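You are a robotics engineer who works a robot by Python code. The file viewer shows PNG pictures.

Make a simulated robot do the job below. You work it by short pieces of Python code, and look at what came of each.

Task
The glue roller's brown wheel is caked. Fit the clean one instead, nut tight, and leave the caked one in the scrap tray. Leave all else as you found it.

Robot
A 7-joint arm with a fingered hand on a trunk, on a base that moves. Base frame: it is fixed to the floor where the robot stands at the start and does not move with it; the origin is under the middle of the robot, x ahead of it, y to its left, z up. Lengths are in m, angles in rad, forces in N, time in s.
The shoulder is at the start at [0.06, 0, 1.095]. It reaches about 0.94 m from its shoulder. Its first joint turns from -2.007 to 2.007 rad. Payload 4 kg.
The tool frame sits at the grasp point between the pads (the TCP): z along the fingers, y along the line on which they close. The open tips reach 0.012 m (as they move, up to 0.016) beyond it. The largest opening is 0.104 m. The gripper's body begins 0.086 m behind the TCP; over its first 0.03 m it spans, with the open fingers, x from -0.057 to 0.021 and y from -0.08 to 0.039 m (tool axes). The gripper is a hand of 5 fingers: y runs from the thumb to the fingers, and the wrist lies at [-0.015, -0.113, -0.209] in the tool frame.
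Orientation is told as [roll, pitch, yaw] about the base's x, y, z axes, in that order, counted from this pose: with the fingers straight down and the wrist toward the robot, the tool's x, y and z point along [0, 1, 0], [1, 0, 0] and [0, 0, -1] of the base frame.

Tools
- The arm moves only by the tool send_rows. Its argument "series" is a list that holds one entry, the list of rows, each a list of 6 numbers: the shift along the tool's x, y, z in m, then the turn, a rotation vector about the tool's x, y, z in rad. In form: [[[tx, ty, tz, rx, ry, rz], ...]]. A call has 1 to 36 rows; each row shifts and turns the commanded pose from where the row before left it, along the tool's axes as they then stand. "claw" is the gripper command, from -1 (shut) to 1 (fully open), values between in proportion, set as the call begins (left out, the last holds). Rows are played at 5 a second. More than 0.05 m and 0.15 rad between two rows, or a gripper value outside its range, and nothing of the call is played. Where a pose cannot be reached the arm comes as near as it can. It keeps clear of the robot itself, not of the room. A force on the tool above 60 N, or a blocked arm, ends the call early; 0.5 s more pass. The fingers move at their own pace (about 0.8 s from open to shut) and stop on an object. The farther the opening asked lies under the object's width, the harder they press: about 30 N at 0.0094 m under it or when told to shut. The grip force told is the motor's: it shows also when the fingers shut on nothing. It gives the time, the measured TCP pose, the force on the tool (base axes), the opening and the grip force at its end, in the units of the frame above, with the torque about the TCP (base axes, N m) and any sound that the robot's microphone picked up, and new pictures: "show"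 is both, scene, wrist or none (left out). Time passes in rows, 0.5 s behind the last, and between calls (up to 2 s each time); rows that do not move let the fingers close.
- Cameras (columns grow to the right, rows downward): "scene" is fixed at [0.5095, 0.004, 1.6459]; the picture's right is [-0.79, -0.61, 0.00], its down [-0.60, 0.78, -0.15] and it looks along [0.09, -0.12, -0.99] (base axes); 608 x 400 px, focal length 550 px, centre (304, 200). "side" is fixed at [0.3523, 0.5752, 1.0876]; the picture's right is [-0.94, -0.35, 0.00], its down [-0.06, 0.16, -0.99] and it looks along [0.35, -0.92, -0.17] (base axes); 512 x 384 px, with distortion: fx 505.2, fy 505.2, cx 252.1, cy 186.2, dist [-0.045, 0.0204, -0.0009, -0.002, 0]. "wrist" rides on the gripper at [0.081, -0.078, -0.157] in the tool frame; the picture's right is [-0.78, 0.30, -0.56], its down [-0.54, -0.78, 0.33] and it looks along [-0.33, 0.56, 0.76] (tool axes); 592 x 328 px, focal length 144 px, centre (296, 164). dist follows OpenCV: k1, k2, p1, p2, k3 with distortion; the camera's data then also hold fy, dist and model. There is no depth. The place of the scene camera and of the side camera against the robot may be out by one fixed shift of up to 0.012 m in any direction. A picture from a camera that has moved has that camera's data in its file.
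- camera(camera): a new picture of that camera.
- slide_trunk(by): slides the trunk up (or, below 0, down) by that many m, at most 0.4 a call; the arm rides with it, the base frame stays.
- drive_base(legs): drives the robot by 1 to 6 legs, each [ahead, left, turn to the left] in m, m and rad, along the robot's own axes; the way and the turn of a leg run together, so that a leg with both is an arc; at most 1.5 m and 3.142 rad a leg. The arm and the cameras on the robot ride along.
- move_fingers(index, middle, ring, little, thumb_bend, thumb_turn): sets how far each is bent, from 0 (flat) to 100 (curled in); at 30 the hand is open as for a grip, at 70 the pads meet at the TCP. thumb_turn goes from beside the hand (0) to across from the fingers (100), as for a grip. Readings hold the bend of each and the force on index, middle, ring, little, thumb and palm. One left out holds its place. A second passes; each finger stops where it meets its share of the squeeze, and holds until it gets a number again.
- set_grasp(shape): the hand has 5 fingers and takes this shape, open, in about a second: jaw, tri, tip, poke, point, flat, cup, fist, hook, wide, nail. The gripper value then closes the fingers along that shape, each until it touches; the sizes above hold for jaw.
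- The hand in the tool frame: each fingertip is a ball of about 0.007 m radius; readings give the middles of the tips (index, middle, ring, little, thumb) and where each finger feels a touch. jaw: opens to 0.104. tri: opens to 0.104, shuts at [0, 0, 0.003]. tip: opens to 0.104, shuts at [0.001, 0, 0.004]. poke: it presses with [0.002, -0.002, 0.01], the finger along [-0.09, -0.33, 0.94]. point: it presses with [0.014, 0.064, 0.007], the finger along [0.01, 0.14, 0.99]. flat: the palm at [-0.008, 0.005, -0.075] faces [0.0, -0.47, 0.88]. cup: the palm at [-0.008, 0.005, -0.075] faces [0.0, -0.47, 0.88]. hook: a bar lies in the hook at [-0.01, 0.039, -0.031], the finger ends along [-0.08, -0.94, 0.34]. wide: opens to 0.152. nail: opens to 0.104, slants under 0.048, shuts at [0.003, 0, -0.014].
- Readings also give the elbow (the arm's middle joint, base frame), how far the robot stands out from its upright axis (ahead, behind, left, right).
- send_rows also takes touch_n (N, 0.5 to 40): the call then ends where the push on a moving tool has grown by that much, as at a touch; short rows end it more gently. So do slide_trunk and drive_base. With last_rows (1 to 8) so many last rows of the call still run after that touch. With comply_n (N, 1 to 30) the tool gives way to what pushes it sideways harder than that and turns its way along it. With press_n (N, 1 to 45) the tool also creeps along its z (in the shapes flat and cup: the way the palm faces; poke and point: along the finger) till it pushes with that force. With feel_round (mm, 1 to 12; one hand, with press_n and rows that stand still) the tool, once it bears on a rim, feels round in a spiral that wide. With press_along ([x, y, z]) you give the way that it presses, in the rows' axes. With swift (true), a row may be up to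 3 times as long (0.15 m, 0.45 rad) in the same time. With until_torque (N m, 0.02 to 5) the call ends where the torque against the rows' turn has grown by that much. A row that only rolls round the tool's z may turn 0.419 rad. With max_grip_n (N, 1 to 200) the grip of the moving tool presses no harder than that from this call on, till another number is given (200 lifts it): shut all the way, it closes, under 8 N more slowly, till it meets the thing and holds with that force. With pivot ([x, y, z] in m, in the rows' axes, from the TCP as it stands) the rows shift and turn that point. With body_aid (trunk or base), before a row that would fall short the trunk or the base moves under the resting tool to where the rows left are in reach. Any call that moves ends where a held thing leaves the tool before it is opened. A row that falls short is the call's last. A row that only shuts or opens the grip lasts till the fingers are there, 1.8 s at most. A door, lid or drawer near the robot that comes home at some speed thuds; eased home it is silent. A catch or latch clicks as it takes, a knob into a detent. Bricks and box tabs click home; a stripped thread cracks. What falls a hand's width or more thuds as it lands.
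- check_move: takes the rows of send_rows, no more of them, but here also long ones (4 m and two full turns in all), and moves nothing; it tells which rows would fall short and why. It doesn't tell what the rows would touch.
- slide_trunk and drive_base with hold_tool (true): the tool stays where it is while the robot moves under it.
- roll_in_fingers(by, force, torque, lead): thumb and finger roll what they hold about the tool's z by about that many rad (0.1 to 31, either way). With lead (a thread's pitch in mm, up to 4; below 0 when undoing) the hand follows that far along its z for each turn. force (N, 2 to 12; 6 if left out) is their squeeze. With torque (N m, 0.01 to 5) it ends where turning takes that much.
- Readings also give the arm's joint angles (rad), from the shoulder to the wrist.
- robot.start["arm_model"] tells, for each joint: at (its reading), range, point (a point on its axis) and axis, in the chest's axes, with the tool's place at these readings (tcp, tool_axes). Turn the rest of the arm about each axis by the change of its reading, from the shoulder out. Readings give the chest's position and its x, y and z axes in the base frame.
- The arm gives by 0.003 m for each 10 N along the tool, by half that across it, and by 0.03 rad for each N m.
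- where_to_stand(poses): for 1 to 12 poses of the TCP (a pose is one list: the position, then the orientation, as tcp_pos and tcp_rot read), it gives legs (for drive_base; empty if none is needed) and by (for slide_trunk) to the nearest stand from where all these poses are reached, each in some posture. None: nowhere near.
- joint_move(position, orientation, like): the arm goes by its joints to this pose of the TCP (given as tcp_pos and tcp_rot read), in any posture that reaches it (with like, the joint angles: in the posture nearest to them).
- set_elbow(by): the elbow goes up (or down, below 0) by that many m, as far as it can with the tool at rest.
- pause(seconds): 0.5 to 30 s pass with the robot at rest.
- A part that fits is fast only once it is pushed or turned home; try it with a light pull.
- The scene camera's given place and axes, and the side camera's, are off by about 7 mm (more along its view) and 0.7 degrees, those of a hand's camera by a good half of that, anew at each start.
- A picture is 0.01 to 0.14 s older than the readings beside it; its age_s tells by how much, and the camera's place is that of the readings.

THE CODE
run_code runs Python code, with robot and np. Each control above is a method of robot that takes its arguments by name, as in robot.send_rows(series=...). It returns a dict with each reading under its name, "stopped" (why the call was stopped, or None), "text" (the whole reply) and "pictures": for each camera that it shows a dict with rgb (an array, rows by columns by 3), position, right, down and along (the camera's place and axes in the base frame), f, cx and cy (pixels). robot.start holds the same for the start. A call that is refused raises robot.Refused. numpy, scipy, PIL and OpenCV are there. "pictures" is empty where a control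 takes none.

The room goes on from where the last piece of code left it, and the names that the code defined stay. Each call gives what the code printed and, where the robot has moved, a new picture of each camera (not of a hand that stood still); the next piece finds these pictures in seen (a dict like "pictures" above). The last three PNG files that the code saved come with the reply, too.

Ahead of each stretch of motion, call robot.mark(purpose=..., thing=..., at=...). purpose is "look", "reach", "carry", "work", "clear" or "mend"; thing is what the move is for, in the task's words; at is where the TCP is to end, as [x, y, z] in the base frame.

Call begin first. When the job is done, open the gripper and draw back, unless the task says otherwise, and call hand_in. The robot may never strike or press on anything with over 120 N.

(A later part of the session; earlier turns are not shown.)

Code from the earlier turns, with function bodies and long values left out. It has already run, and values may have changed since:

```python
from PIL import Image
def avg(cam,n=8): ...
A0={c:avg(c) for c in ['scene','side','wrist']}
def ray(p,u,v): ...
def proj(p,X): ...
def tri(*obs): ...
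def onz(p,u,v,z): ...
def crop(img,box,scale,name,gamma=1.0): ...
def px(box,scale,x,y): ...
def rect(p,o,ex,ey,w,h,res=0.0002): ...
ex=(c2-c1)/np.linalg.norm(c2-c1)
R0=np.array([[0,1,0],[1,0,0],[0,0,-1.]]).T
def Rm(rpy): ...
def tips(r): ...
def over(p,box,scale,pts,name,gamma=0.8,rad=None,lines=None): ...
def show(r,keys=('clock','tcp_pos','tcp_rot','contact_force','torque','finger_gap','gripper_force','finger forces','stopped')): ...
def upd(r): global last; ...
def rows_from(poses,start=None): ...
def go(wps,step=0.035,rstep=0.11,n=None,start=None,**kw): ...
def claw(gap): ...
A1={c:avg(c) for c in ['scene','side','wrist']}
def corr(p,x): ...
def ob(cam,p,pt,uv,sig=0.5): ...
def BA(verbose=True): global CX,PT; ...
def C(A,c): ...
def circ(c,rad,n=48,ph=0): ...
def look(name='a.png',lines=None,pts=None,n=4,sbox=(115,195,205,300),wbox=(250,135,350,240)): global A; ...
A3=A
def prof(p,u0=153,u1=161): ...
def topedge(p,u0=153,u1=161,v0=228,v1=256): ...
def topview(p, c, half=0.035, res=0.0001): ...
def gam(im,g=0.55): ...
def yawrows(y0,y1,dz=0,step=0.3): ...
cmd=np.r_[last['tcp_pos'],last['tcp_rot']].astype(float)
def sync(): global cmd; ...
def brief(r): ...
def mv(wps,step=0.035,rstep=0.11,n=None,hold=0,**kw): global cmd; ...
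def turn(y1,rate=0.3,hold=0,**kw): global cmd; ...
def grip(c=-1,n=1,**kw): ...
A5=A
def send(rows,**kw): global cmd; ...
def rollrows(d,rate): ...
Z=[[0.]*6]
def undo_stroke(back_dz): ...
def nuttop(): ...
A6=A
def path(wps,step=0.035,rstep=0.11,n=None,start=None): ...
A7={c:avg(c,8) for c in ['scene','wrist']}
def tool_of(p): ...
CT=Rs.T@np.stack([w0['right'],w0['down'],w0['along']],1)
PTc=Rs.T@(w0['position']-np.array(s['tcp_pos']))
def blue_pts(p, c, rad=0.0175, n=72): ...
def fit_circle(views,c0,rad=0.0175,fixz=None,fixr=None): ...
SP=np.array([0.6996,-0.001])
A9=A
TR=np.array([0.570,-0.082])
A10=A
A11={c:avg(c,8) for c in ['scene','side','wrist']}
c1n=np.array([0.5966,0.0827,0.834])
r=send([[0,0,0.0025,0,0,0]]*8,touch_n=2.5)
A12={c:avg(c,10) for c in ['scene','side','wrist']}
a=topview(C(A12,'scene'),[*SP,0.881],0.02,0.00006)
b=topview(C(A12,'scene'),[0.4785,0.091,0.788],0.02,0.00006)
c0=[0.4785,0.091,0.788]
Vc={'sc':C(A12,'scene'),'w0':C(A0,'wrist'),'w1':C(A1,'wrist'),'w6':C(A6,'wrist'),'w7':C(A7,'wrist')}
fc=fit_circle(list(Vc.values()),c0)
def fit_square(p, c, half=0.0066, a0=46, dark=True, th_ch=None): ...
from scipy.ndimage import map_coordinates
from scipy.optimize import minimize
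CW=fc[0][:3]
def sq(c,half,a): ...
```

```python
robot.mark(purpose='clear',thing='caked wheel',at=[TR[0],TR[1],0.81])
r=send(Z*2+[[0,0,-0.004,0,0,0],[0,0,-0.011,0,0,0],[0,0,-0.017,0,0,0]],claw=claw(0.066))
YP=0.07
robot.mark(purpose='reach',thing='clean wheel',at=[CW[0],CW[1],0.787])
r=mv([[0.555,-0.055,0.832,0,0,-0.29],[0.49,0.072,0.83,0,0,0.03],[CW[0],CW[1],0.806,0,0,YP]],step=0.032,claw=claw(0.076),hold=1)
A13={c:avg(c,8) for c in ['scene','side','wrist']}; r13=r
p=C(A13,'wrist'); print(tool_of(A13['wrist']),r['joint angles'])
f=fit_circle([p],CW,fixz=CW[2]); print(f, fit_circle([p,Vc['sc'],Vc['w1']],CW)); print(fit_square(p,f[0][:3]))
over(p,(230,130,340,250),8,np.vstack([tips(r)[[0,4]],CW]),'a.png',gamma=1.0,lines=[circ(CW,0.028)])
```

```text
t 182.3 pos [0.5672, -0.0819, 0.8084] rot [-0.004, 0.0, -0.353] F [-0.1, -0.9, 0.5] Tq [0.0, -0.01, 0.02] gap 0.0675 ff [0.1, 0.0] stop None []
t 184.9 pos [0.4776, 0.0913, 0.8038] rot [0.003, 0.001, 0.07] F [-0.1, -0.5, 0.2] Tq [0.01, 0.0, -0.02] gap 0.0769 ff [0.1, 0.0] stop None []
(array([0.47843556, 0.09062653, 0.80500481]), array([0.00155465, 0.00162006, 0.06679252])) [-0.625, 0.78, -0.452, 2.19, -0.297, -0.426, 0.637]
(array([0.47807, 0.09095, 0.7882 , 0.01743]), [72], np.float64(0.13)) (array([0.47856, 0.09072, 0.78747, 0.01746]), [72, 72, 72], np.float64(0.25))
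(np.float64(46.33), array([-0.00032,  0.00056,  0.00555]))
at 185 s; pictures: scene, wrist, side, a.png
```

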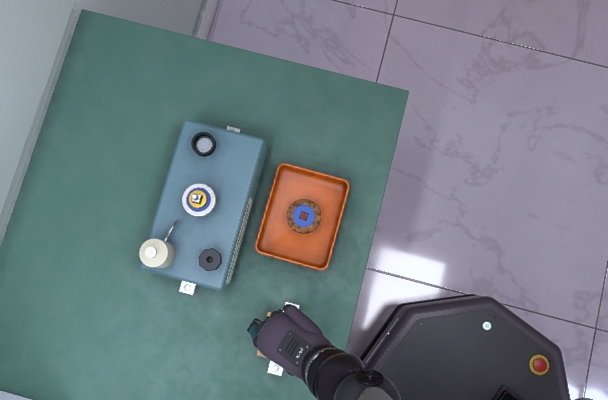

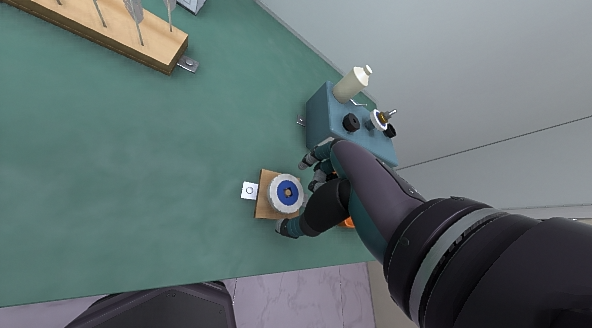

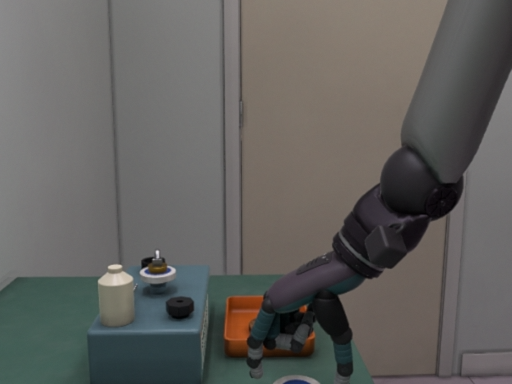

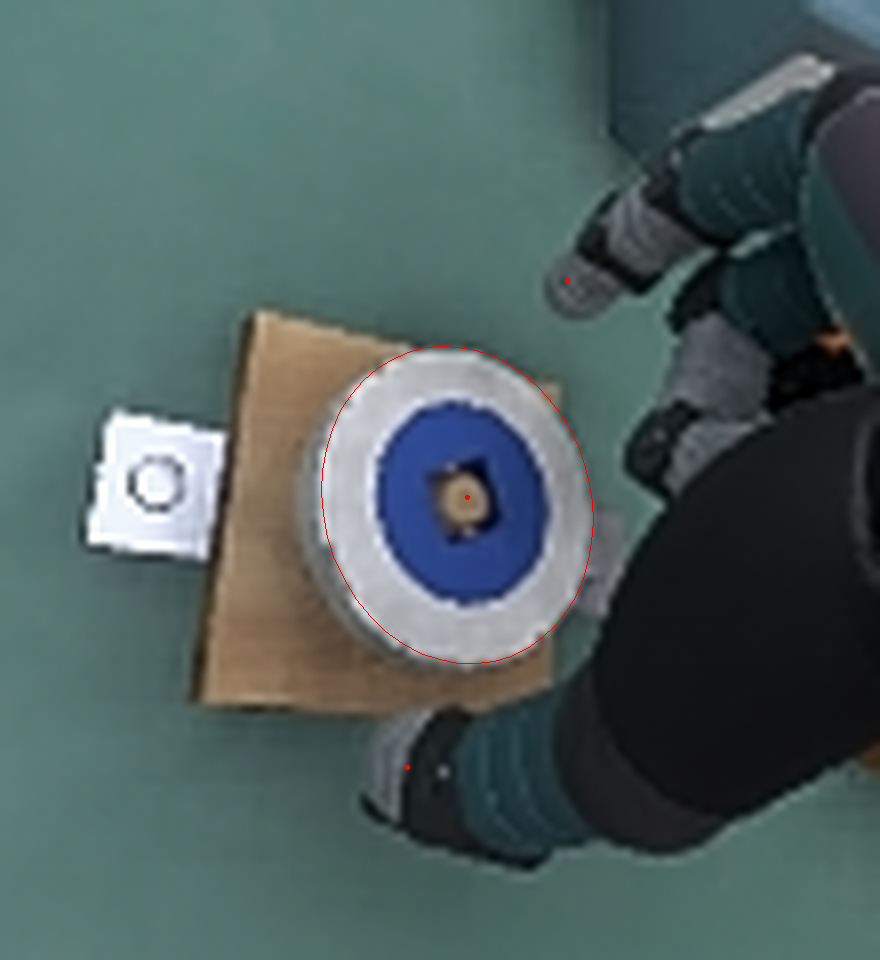

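```python
r=mv([[CW[0],CW[1],cmd[2]-0.0187,0,0,YP]],step=0.008)
r=grip(-1,n=1,max_grip_n=8)
if r['gripper_force']<7: r=grip(-1,n=2,max_grip_n=8)
print(r['fingertips'],r.get('touch'))
A14={c:avg(c,8) for c in ['wrist']}; r14=r
def in_tool(pw):
    # wrist picture with the camera placed as if the tool stood at the origin, yaw 0
    q=dict(pw); Cw=R0@CT; q['position']=R0@PTc; q['right'],q['down'],q['along']=Cw.T
    return corr(q,CX['wrist'])
for nm,pw in [('old on spindle',A9['wrist']),('old lifted',A10['wrist']),('old in tray',A11['wrist']),('clean',A14['wrist'])]:
    p=in_tool(pw); f=fit_circle([p],[0,0,0.001],fixz=0.001); print(nm,f,fit_square(p,f[0][:3],a0=42,half=0.0058))
a=over(in_tool(A10['wrist']),(255,145,335,235),9,None,None,lines=[circ([0,0,0.001],0.028),circ([0,0,-0.009],0.028)])
b=over(in_tool(A14['wrist']),(255,145,335,235),9,None,None,lines=[circ([0,0,0.001],0.028),circ([0,0,-0.009],0.028)])
Image.fromarray(np.hstack([np.array(a),np.array(b)])).save('a.png')
```

```text
t 186.3 pos [0.4778, 0.0909, 0.7867] rot [0.003, -0.001, 0.07] F [1.3, -0.4, 0.3] Tq [-0.01, -0.03, -0.05] gap 0.0769 ff [0.0, 0.0] stop None []
t 188.0 pos [0.4777, 0.0908, 0.7866] rot [0.003, -0.001, 0.07] F [0.02, 0.04, 0.14] Tq [0.02, -0.01, 0.02] gap 0.051 ff [6.6, 6.7] stop None []
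[[-0.0003, 0.0333, 0.0049], [-0.0087, -0.0046, -0.0506], [-0.0241, -0.0069, -0.0589], [-0.0348, -0.008, -0.0654], [0.0001, -0.0333, 0.003]] [[0.0008, 0.0277, 0.0037], None, None, None, [0.0003, -0.0286, 0.003]]
old on spindle (array([0.00049, 0.00116, 0.001  , 0.01803]), [72], np.float64(0.14)) (np.float64(42.58), array([-0.00059,  0.00076,  0.00602]))
old lifted (array([0.00022, 0.00088, 0.001  , 0.01803]), [72], np.float64(0.11)) (np.float64(39.57), array([-2.00e-05,  5.40e-04,  6.35e-03]))
old in tray (array([0.00023, 0.00086, 0.001  , 0.01803]), [72], np.float64(0.11)) (np.float64(38.14), array([-0.00014,  0.00033,  0.00601]))
clean (array([ 0.00042, -0.0005 ,  0.001  ,  0.01764]), [72], np.float64(0.13)) (np.float64(43.29), array([-0.00017,  0.00047,  0.00553]))
at 188 s; pictures: scene, wrist, side, a.png
```

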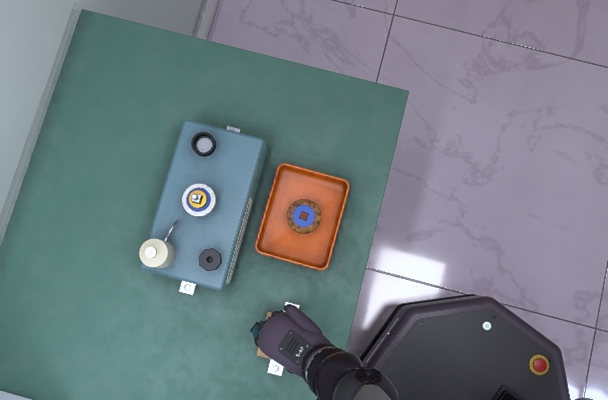

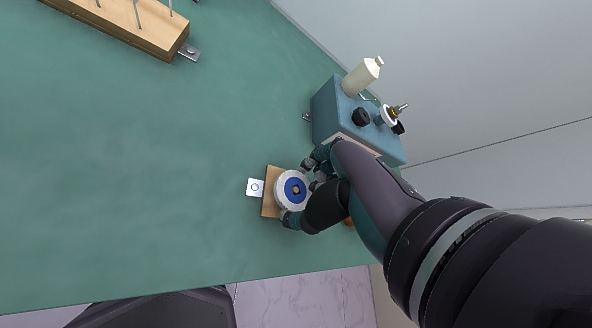

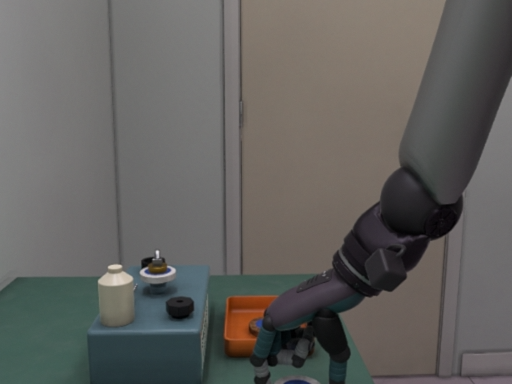

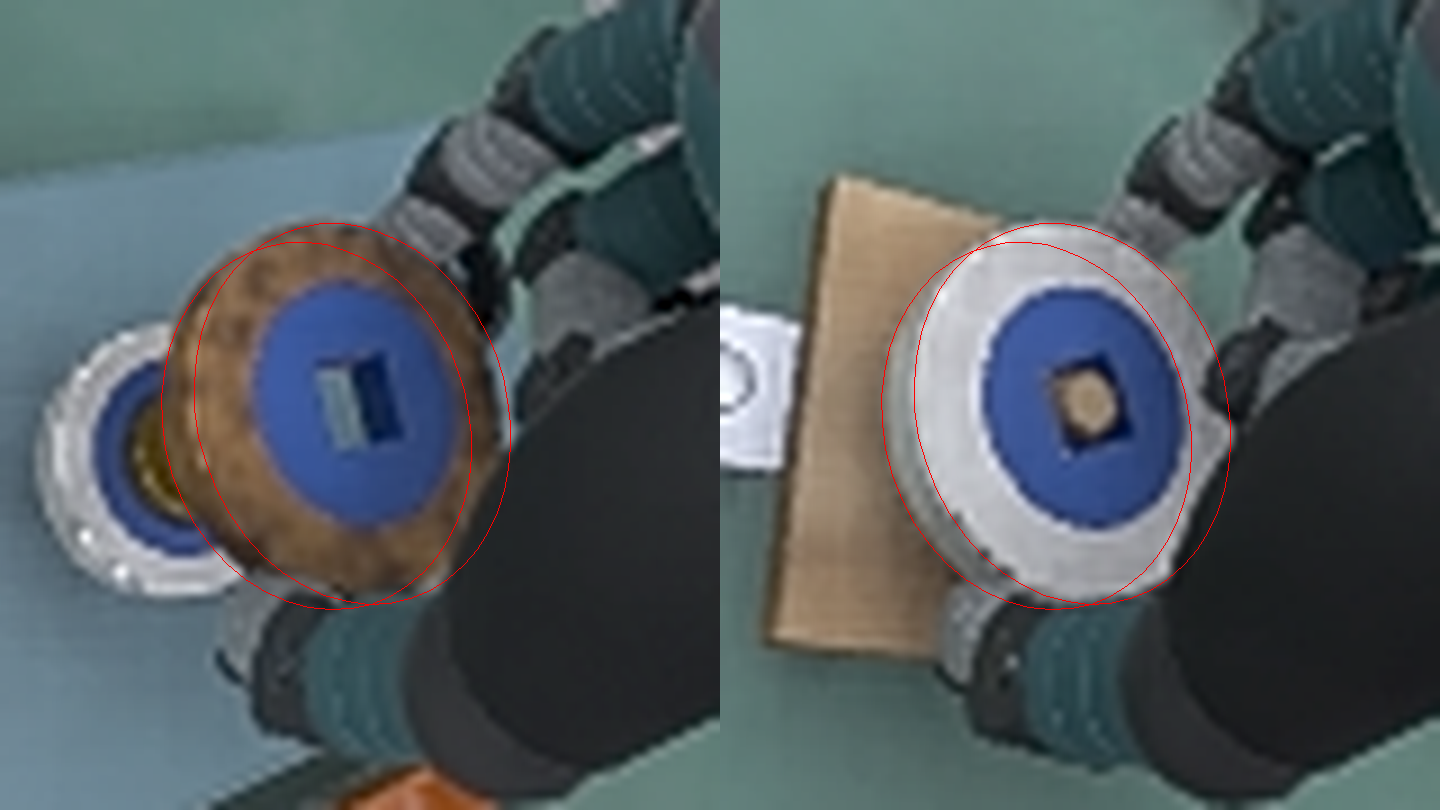

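```python
YS=-0.354
robot.mark(purpose='carry',thing='clean wheel',at=[SP[0],SP[1],0.880])
r=send([[0,0,-d,0,0,0] for d in (0.001,0.003,0.004,0.005,0.005)],touch_n=7)
if not r['stopped']:
    r=mv([[0.50,0.083,0.87,0,0,0.02],[0.60,0.038,0.925,0,0,-0.17],[SP[0]-0.006,SP[1]+0.002,0.922,0,0,YS+0.01],[SP[0],SP[1],0.908,0,0,YS]],step=0.032,hold=2)
A15={c:avg(c,8) for c in ['side','wrist']}; r15=r
p=in_tool(A15['wrist']); f=fit_circle([p],[0,0,0.001],fixz=0.001); print(f,fit_square(p,f[0][:3],a0=42,half=0.0058),tool_of(A15['wrist']))
a=over(C(A15,'side'),(120,215,200,295),10,[[*SP,0.894],[*SP,0.909]],None,gamma=0.7,lines=[circ([*SP,0.909],0.028)])
b=over(C(A15,'wrist'),(250,150,330,230),10,[[*SP,0.894]],None,lines=[circ([*SP,0.864],0.024)])
Image.fromarray(np.hstack([np.array(a),np.array(b)])).save('a.png')
```

```text
t 189.6 pos [0.477, 0.092, 0.8051] rot [0.003, 0.001, 0.07] F [1.1, -0.3, -0.4] Tq [-0.01, -0.02, 0.0] gap 0.0499 ff [7.3, 7.3] stop None []
t 192.8 pos [0.6984, -0.0017, 0.9086] rot [0.003, 0.002, -0.356] F [0.31, 0.17, -0.39] Tq [-0.04, 0.0, -0.02] gap 0.0499 ff [7.1, 7.2] stop None []
(array([ 0.0004 , -0.0002 ,  0.001  ,  0.01762]), [72], np.float64(0.11)) (np.float64(43.14), array([-0.0003 ,  0.00037,  0.0062 ])) (array([ 0.69869651, -0.0013938 ,  0.90784574]), array([ 0.0025572 ,  0.00391873, -0.35750574]))
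at 193 s; pictures: scene, wrist, side, a.png
```

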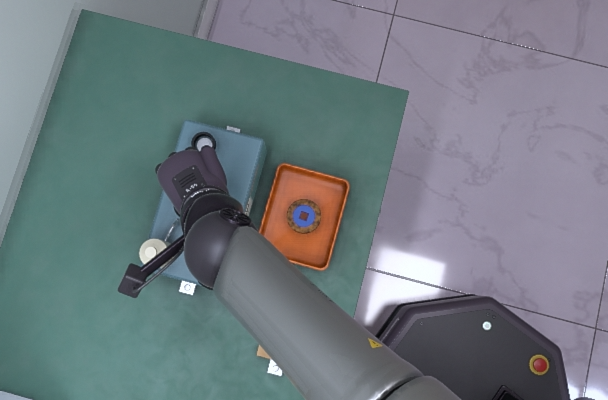

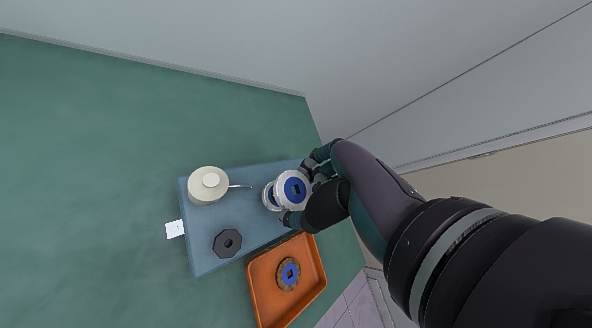

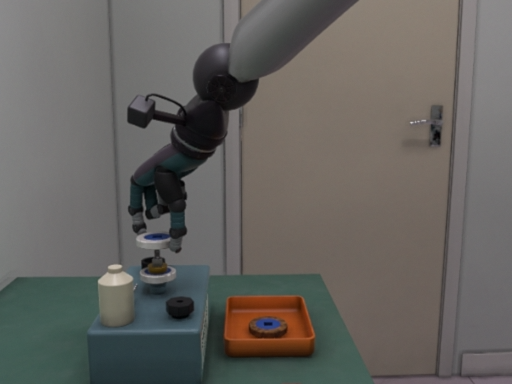

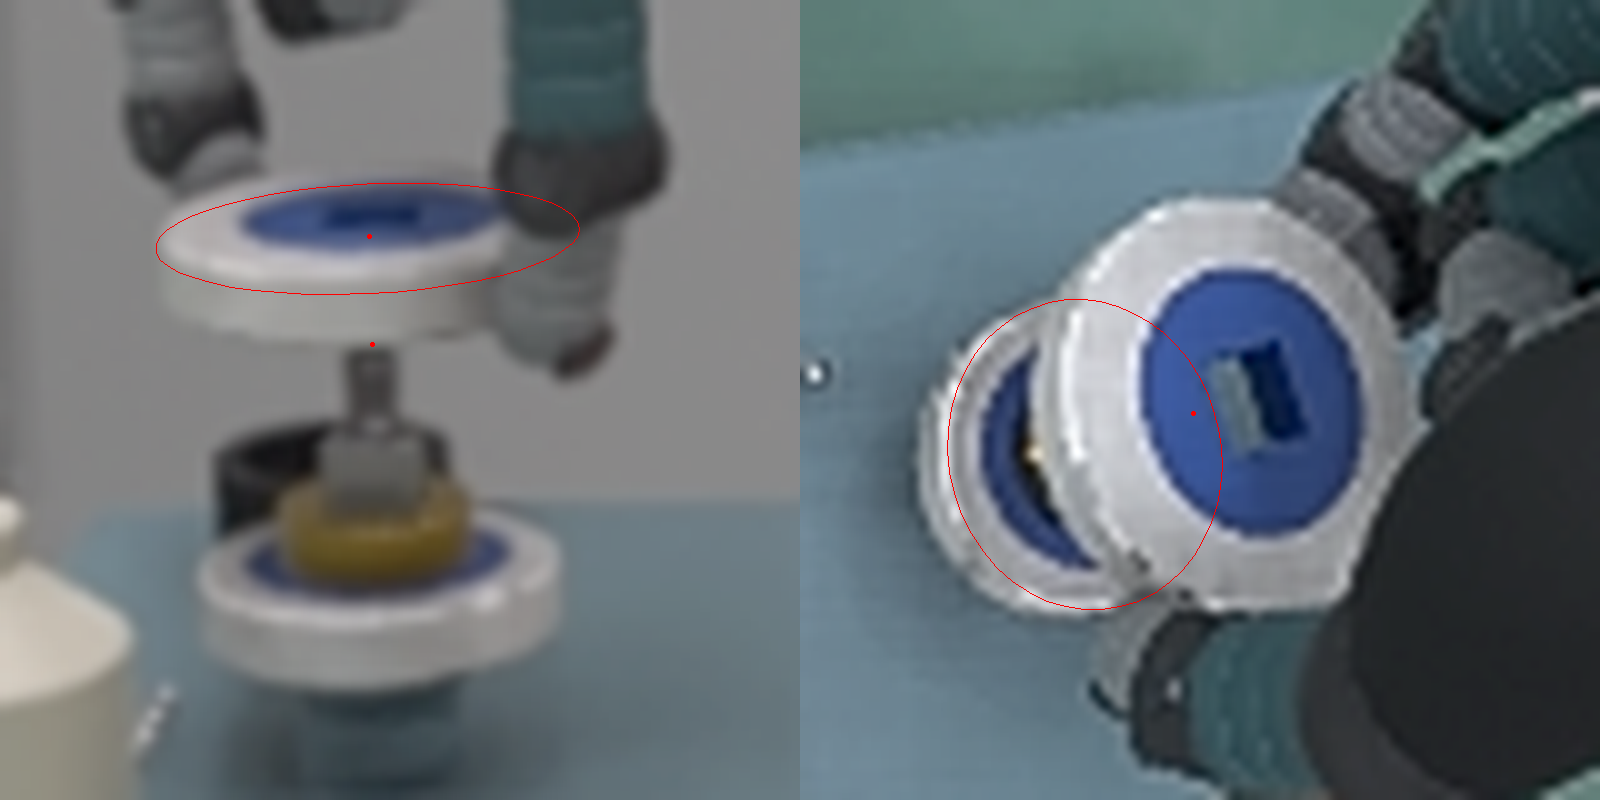

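```python
r=send([[0,0,d,0,0,0] for d in (0.002,0.004,0.004,0.004,0.003,0.002)]+Z*2,touch_n=3)
A16={c:avg(c,8) for c in ['side','wrist']}; r16=r
p=in_tool(A16['wrist']); f=fit_circle([p],[0,0,0.001],fixz=0.001); print(f,tool_of(A16['wrist']),tool_of(A9['wrist']))
a=over(C(A16,'side'),(120,225,200,305),10,[[*SP,0.894]],None,gamma=0.7)
b=over(C(A16,'wrist'),(270,165,320,215),16,[[*SP,0.894]],None,lines=[sq([*SP,0.8805],0.006,22.5)])
Image.fromarray(np.hstack([np.array(a),np.array(b)])).save('a.png')
a=over(C(A9,'wrist'),(270,165,320,215),16,[[*SP,0.894]],'b.png',lines=[sq([*SP,0.8805],0.006,22.5)])
```

```text
t 194.6 pos [0.6986, -0.0011, 0.8887] rot [0.004, 0.0, -0.353] F [0.17, -0.39, 0.35] Tq [-0.04, 0.0, -0.01] gap 0.0502 ff [7.2, 7.4] stop None []
(array([0.00045, 0.00032, 0.001  , 0.01759]), [72], np.float64(0.12)) (array([ 6.98444561e-01, -4.93322137e-04,  8.89274149e-01]), array([ 0.00137931,  0.00219394, -0.35596212])) (array([ 0.69808956, -0.00143721,  0.87958396]), array([-0.0060598 ,  0.00207877, -0.35466587]))
at 195 s; pictures: scene, wrist, side, a.png, b.png
```

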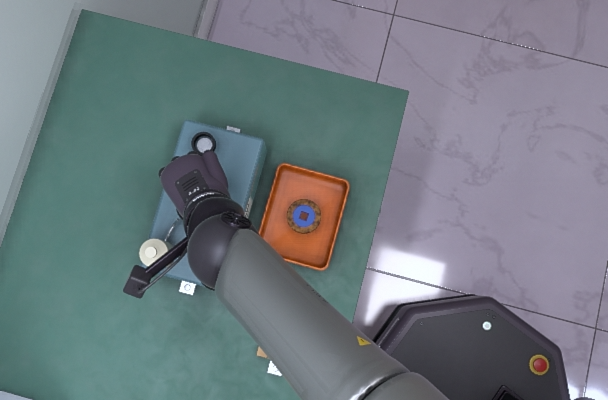

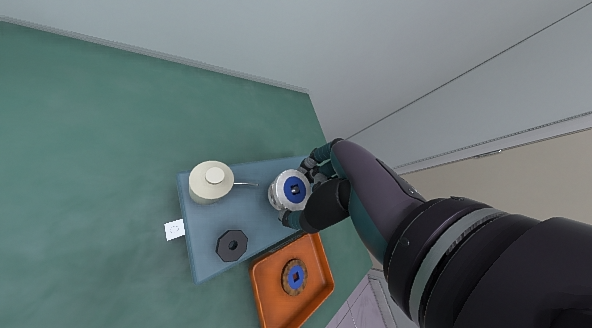

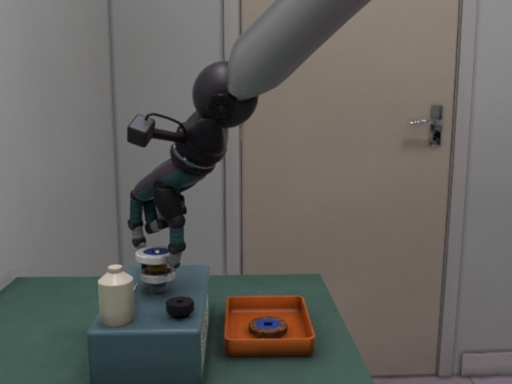

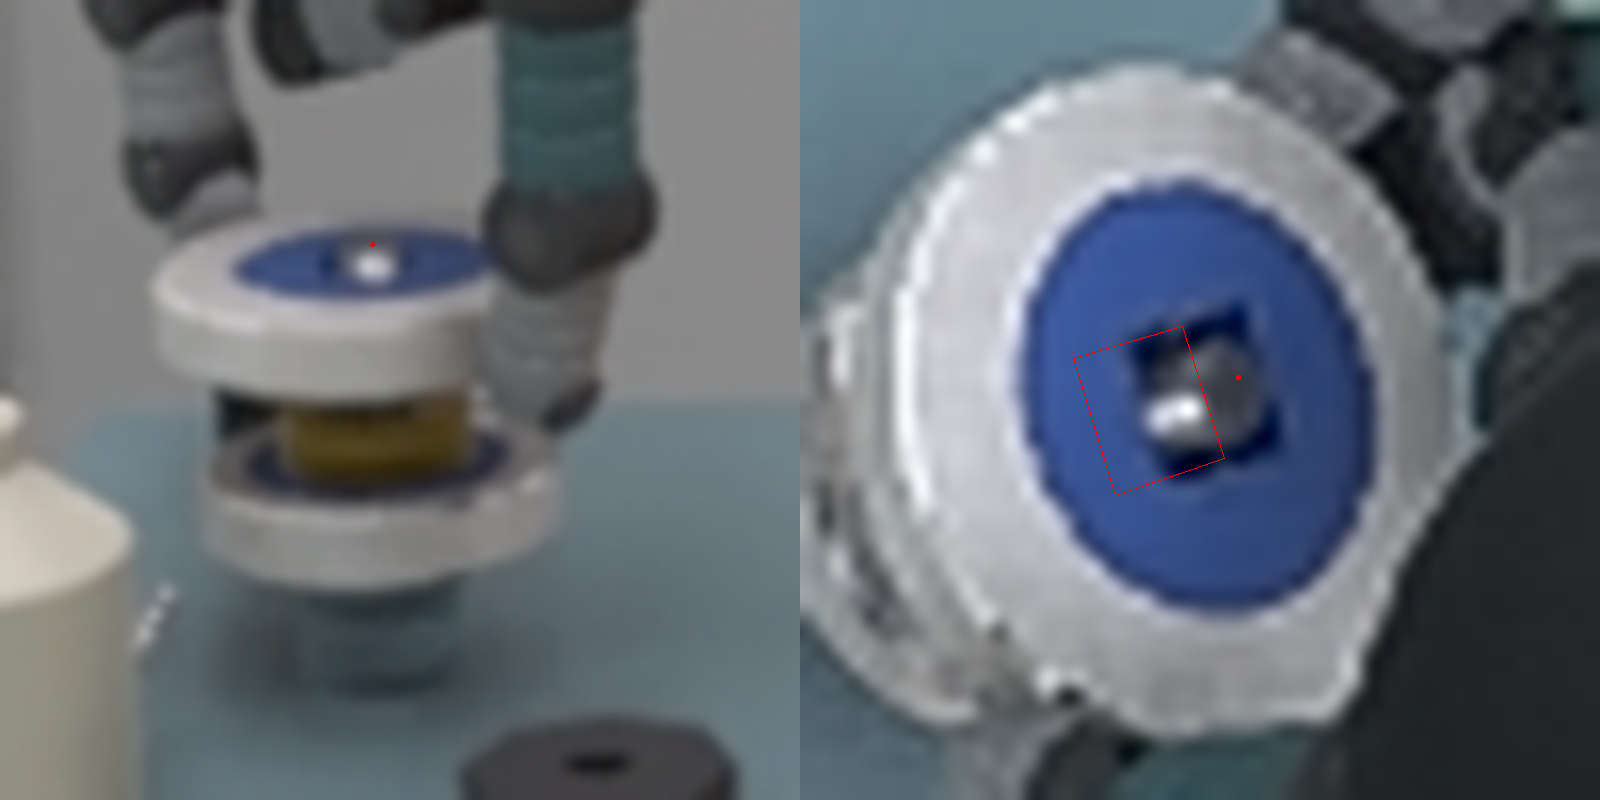

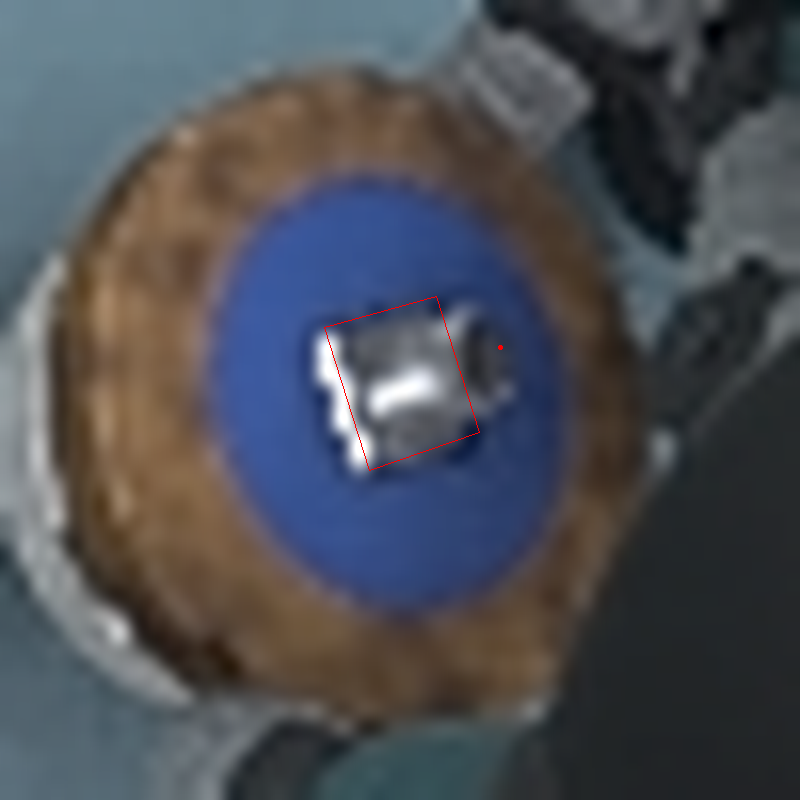

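```python
d=Rm(cmd[3:]).T@np.array([-0.00075,-0.0003,0])
r=send([[d[0],d[1],0.0005,0,0,0]]+[[0,0,0.0015,0,0,0]]*9,touch_n=3)
A17={c:avg(c,8) for c in ['side','wrist']}; r17=r
print(tool_of(A17['wrist']))
a=over(C(A17,'side'),(120,225,200,305),10,[[*SP,0.894]],None,gamma=0.7,lines=[circ([*SP,0.881],0.028)])
b=over(C(A17,'wrist'),(270,165,320,215),16,[[*SP,0.894]],None)
Image.fromarray(np.hstack([np.array(a),np.array(b)])).save('a.png')
```

```text
t 197.2 pos [0.6992, -0.0013, 0.8791] rot [0.002, 0.001, -0.355] F [-0.4, -0.5, 1.1] Tq [-0.01, -0.01, 0.0] gap 0.0502 ff [7.4, 7.5] stop stopped in row 10: the force on the tool changed by as much as was asked; the commanded pose now lies on the row's line, as far along as the tool got []
(array([ 6.98500152e-01, -8.57349451e-04,  8.79309579e-01]), array([ 0.00092554,  0.00349231, -0.35525696]))
at 197 s; pictures: scene, wrist, side, a.png
```

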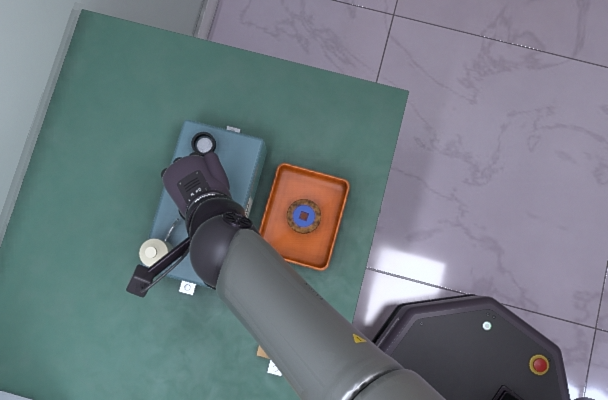

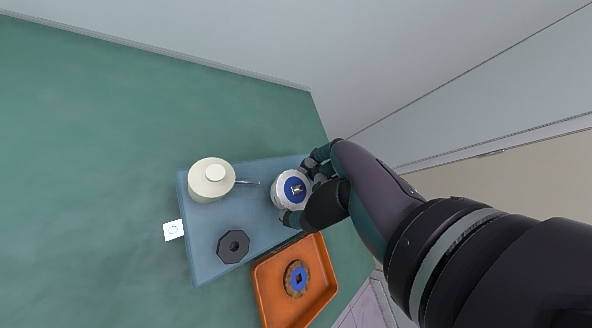

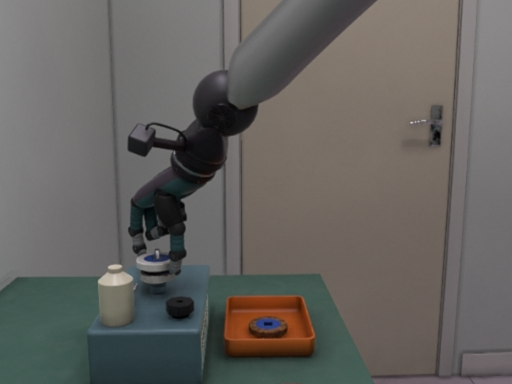

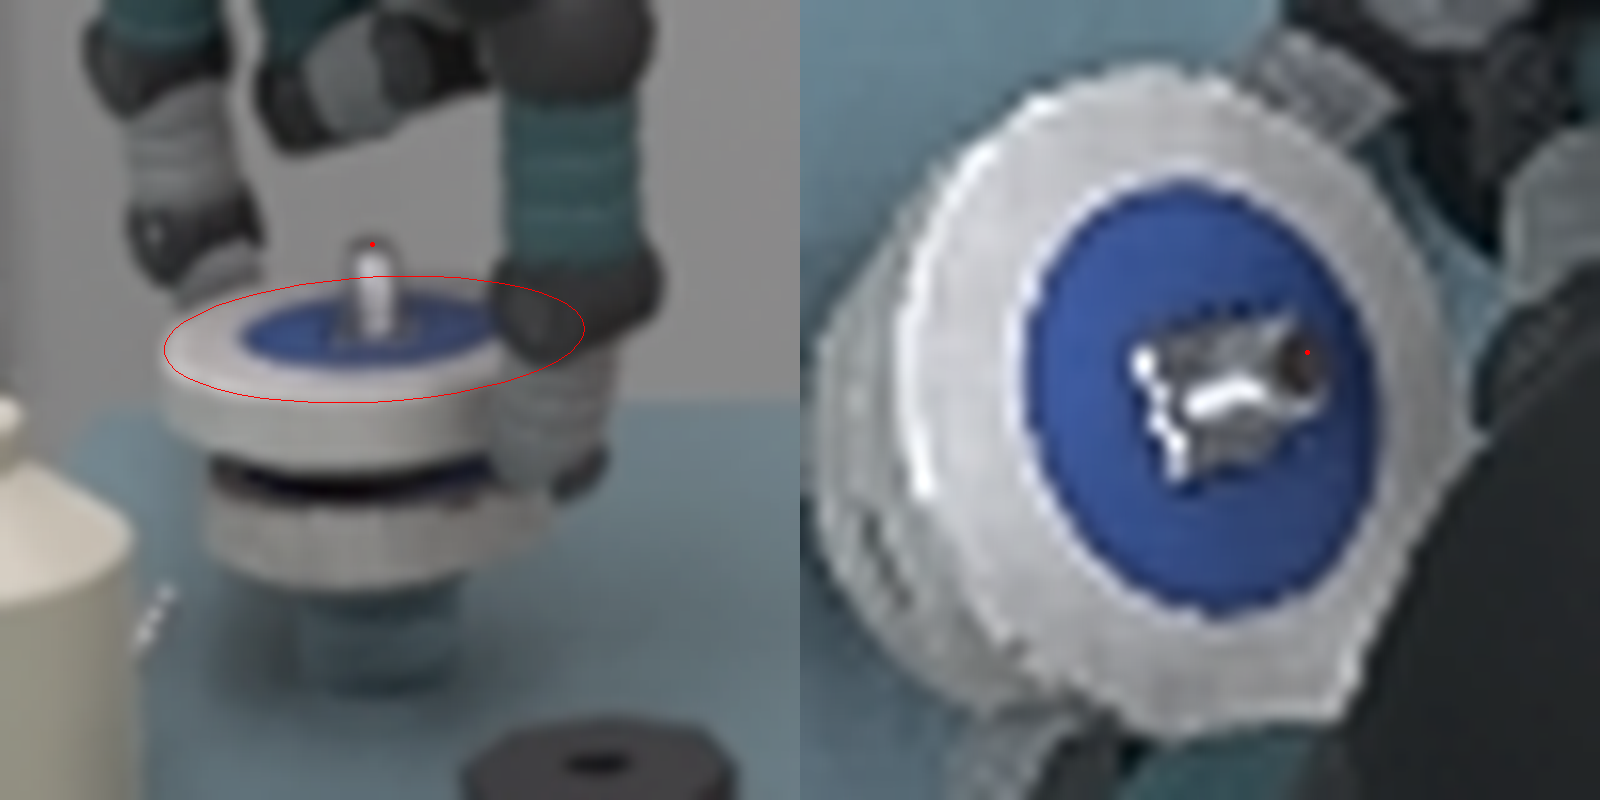

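```python
def fit_oct(p,c,a0,ap=0.0155):
    g=p['f_rgb'].mean(2)
    def score(x):
        tot=0
        for k in range(8):
            a=x[0]+k*np.pi/4; n=np.array([np.cos(a),np.sin(a),0]); m=np.array([-n[1],n[0],0]); t=np.linspace(-0.005,0.005,9)
            for sg in (1,-1):
                X=np.array(c)+[x[1],x[2],0]+n*(x[3]+sg*0.0008)+t[:,None]*m; uv=proj(p,X); tot+=sg*map_coordinates(g,[uv[:,1],uv[:,0]],order=1).mean()
        return -tot
    sc_=np.array([0.05,.001,.001,.001]); x0=np.array([np.radians(a0),0,0,ap])/sc_
    so=minimize(lambda y:score(y*sc_),x0,method='Nelder-Mead',options=dict(initial_simplex=x0+np.vstack([np.zeros(4),0.7*np.eye(4)])))
    x=so.x*sc_; return np.degrees(x[0]).round(1),(np.array(c)+[x[1],x[2],0]).round(4),x[3].round(4),round(so.fun)
NP=np.array([0.635,0.058,0.853])
ims=[topview(p,NP,0.025,0.0001) for p in (C(A12,'scene'),C(A17,'wrist'),C(A11,'wrist'))]
Image.fromarray(gam(np.hstack(ims))).save('a.png')
a=over(C(A13,'side'),(160,288,200,328),20,[NP],'b.png',gamma=0.55,lines=[circ(NP,0.0168,8,np.radians(0)),circ(NP-[0,0,0.0186],0.011)])
```

```text
at 197 s; pictures: a.png, b.png
```

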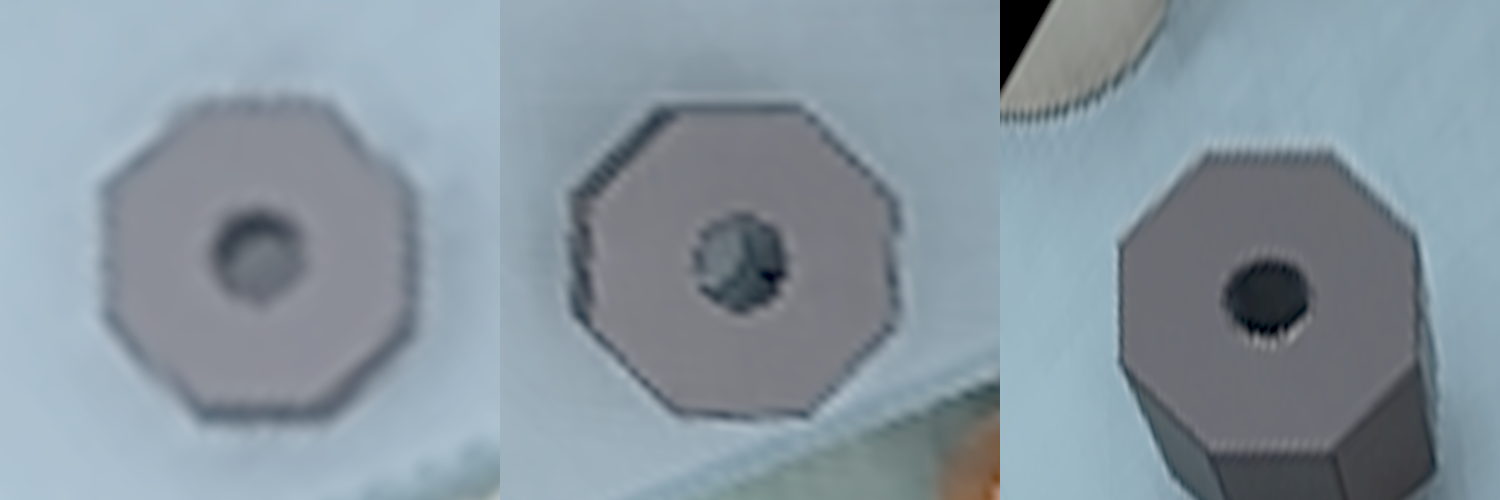

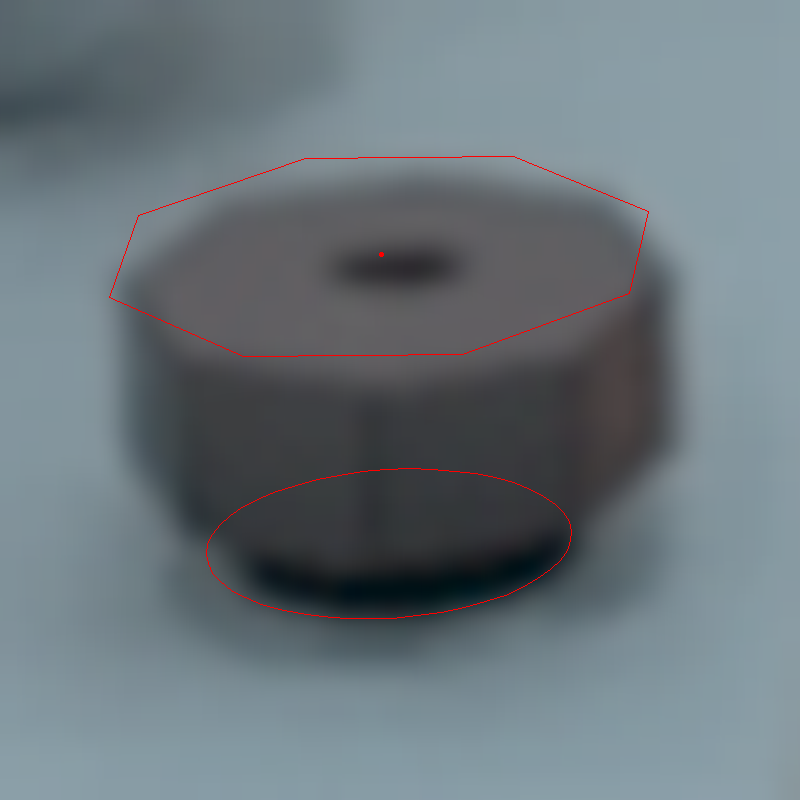

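```python
NP=np.array([0.6343,0.0578,0.852]); YN=-np.pi/2
robot.mark(purpose='clear',thing='clean wheel',at=[SP[0],SP[1],0.912])
r=send(Z*2+[[0,0,-0.004,0,0,0],[0,0,-0.012,0,0,0],[0,0,-0.016,0,0,0]],claw=claw(0.068))
robot.mark(purpose='reach',thing='nut',at=[NP[0],NP[1],0.849])
r=mv([[0.675,0.022,0.921,0,0,-0.85],[0.638,0.055,0.905,0,0,-1.45],[NP[0],NP[1],0.872,0,0,YN]],step=0.025,rstep=0.13,claw=claw(0.046),hold=1)
A18={c:avg(c,8) for c in ['scene','side','wrist']}; r18=r
print(tool_of(A18['wrist']),r['joint angles'])
Image.fromarray(gam(np.hstack([topview(C(A18,'wrist'),NP,0.025,0.0001),topview(C(A18,'scene'),[*SP,0.881],0.035,0.00014)[:500,:500]]))).save('a.png')
```

```text
t 199.4 pos [0.6982, -0.0005, 0.9097] rot [0.0, 0.001, -0.355] F [-0.2, 0.5, -0.2] Tq [0.01, 0.01, 0.02] gap 0.0697 ff [0.0, 0.1] stop None []
t 202.8 pos [0.6325, 0.0578, 0.8703] rot [0.0, -0.002, -1.571] F [-0.2, -1.0, -0.9] Tq [0.04, -0.02, -0.01] gap 0.0464 ff [0.0, 0.1] stop None []
(array([0.63256979, 0.05675474, 0.86964229]), array([-1.28959739e-03, -1.05187520e-03, -1.57370314e+00])) [-0.642, 1.098, -0.653, 1.185, -0.056, 1.14, 1.855]
at 203 s; pictures: scene, wrist, side, a.png
```

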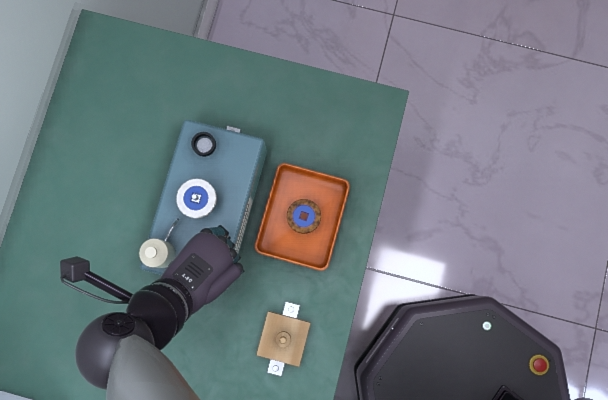

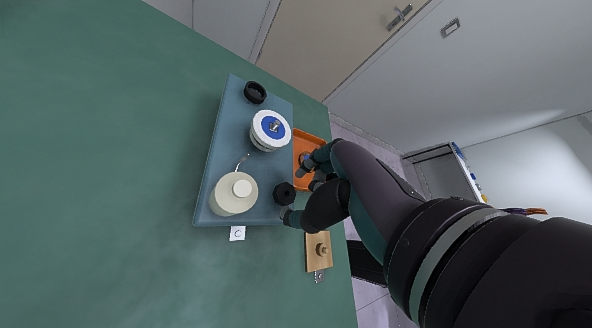

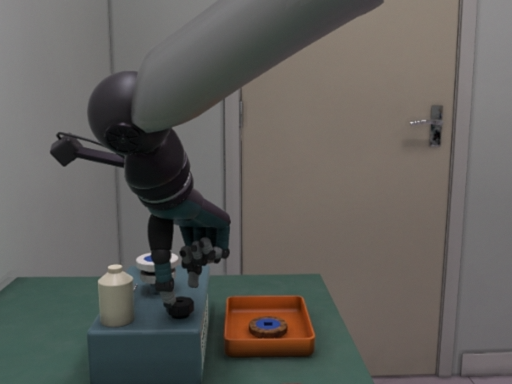

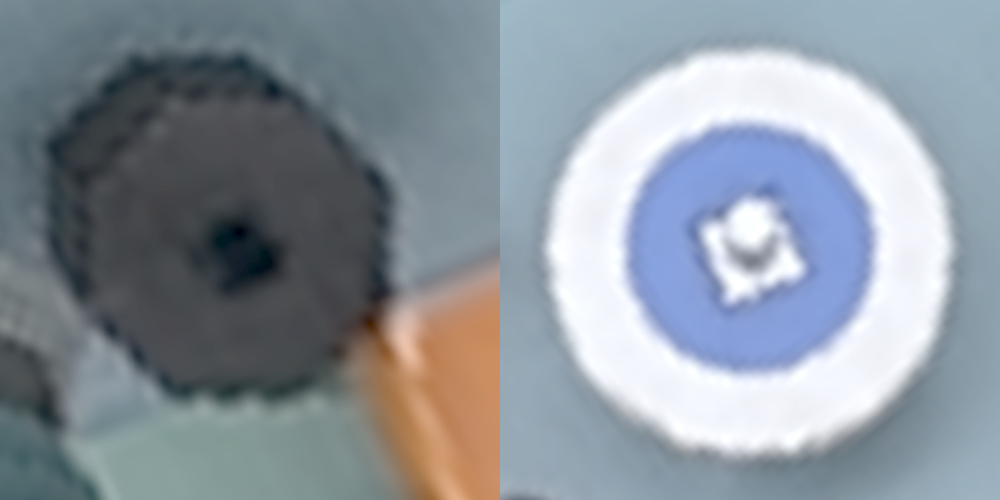

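```python
cmd[:3]=[0.6326,0.0573,0.870]
r=mv([[0.6343,0.0582,0.849,0,0,YN]],step=0.008)
r=grip(-1,n=1,max_grip_n=8)
if r['gripper_force']<7: r=grip(-1,n=2,max_grip_n=8)
print(r['fingertips'],r.get('touch'))
A19={c:avg(c,8) for c in ['side','wrist']}; r19=r
Image.fromarray(gam(np.hstack([topview(in_tool(p),[0,0,0.003],0.025,0.0001) for p in (A3['wrist'],A5['wrist'],A19['wrist'])]),0.5)).save('a.png')
```

```text
t 204.2 pos [0.6354, 0.0592, 0.8502] rot [0.0, 0.0, -1.571] F [-0.1, -0.1, 0.2] Tq [0.01, 0.02, -0.02] gap 0.0464 ff [0.1, 0.0] stop None []
t 206.1 pos [0.6354, 0.0597, 0.8499] rot [0.001, -0.002, -1.571] F [-0.01, -0.05, -0.1] Tq [-0.01, 0.03, -0.01] gap 0.0283 ff [7.2, 7.3] stop None []
[[0.0002, 0.0212, 0.0031], [-0.0097, -0.0026, -0.0536], [-0.025, -0.0069, -0.0615], [-0.0361, -0.0074, -0.0691], [0.0001, -0.0216, 0.0025]] [[0.0002, 0.016, 0.0042], None, None, None, [0.0, -0.0171, 0.0032]]
at 206 s; pictures: scene, wrist, side, a.png
```

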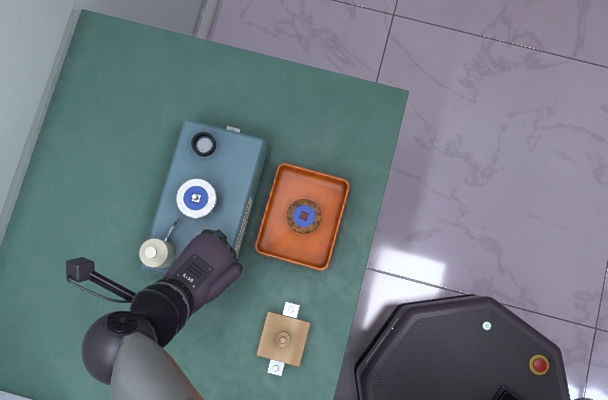

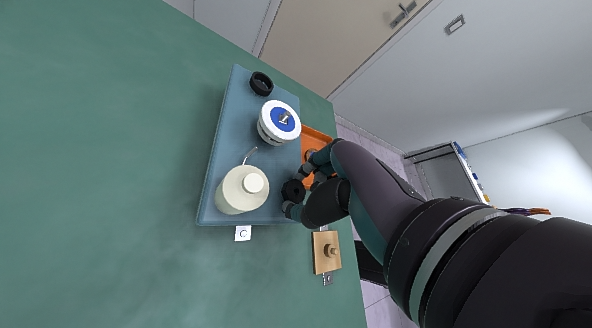

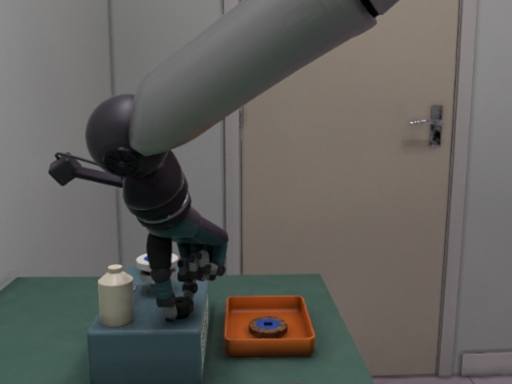

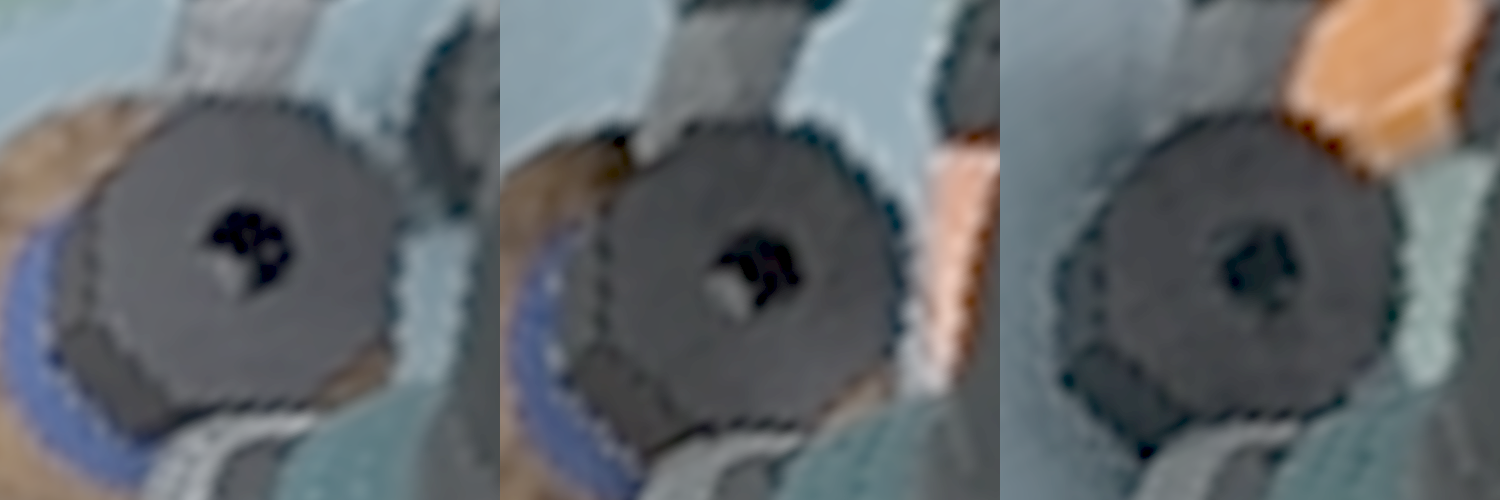

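```python
sync(); YA=np.pi/4
robot.mark(purpose='carry',thing='nut',at=[SP[0],SP[1],0.903])
r=mv([[0.6354,0.0597,0.885,0,0,YN+0.05],[0.648,0.046,0.925,0,0,-0.95],[SP[0]+0.0005,SP[1]+0.0015,0.926,0,0,YA-0.12],[SP[0]+0.0005,SP[1]+0.0015,0.915,0,0,YA]],step=0.022,rstep=0.135,hold=2)
A20={c:avg(c,10) for c in ['side','wrist']}; r20=r
print(tool_of(A20['wrist']))
a=over(C(A20,'side'),(130,218,185,273),15,[[*SP,0.894],[*SP,0.8995],[*SP,0.918]],None,gamma=0.6)
b=over(C(A20,'wrist'),(262,165,317,220),15,[[*SP,0.894],[*SP,0.918]],None,gamma=0.6)
Image.fromarray(np.hstack([np.array(a),np.array(b)])).save('a.png')
Image.fromarray(gam(np.hstack([topview(C(A20,'wrist'),[*SP,z],0.035,0.0001) for z in (0.918,0.8815)]),0.5)).save('b.png')
print(fit_circle([C(A20,'wrist')],[*SP,0.8815],fixz=0.8815,fixr=0.0175))
print(fit_circle([C(A18,'scene'),C(A18,'wrist'),C(A19,'wrist'),C(A17,'wrist')],[*SP,0.8815]))
```

```text
t 212.1 pos [0.6989, -0.0018, 0.9134] rot [0.001, 0.0, 0.781] F [-0.06, 0.02, -0.16] Tq [-0.01, -0.02, -0.02] gap 0.0295 ff [7.3, 7.4] stop None []
(array([ 0.69865879, -0.00112703,  0.91518066]), array([0.00129943, 0.00219262, 0.7801891 ]))
(array([ 6.9983e-01, -7.1000e-04,  8.8150e-01,  1.7500e-02]), [38], np.float64(0.39))
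(array([ 6.9919e-01, -6.8000e-04,  8.8128e-01,  1.7370e-02]), [72, 67, 65, 72], np.float64(0.56))
at 212 s; pictures: scene, wrist, side, a.png, b.png
```

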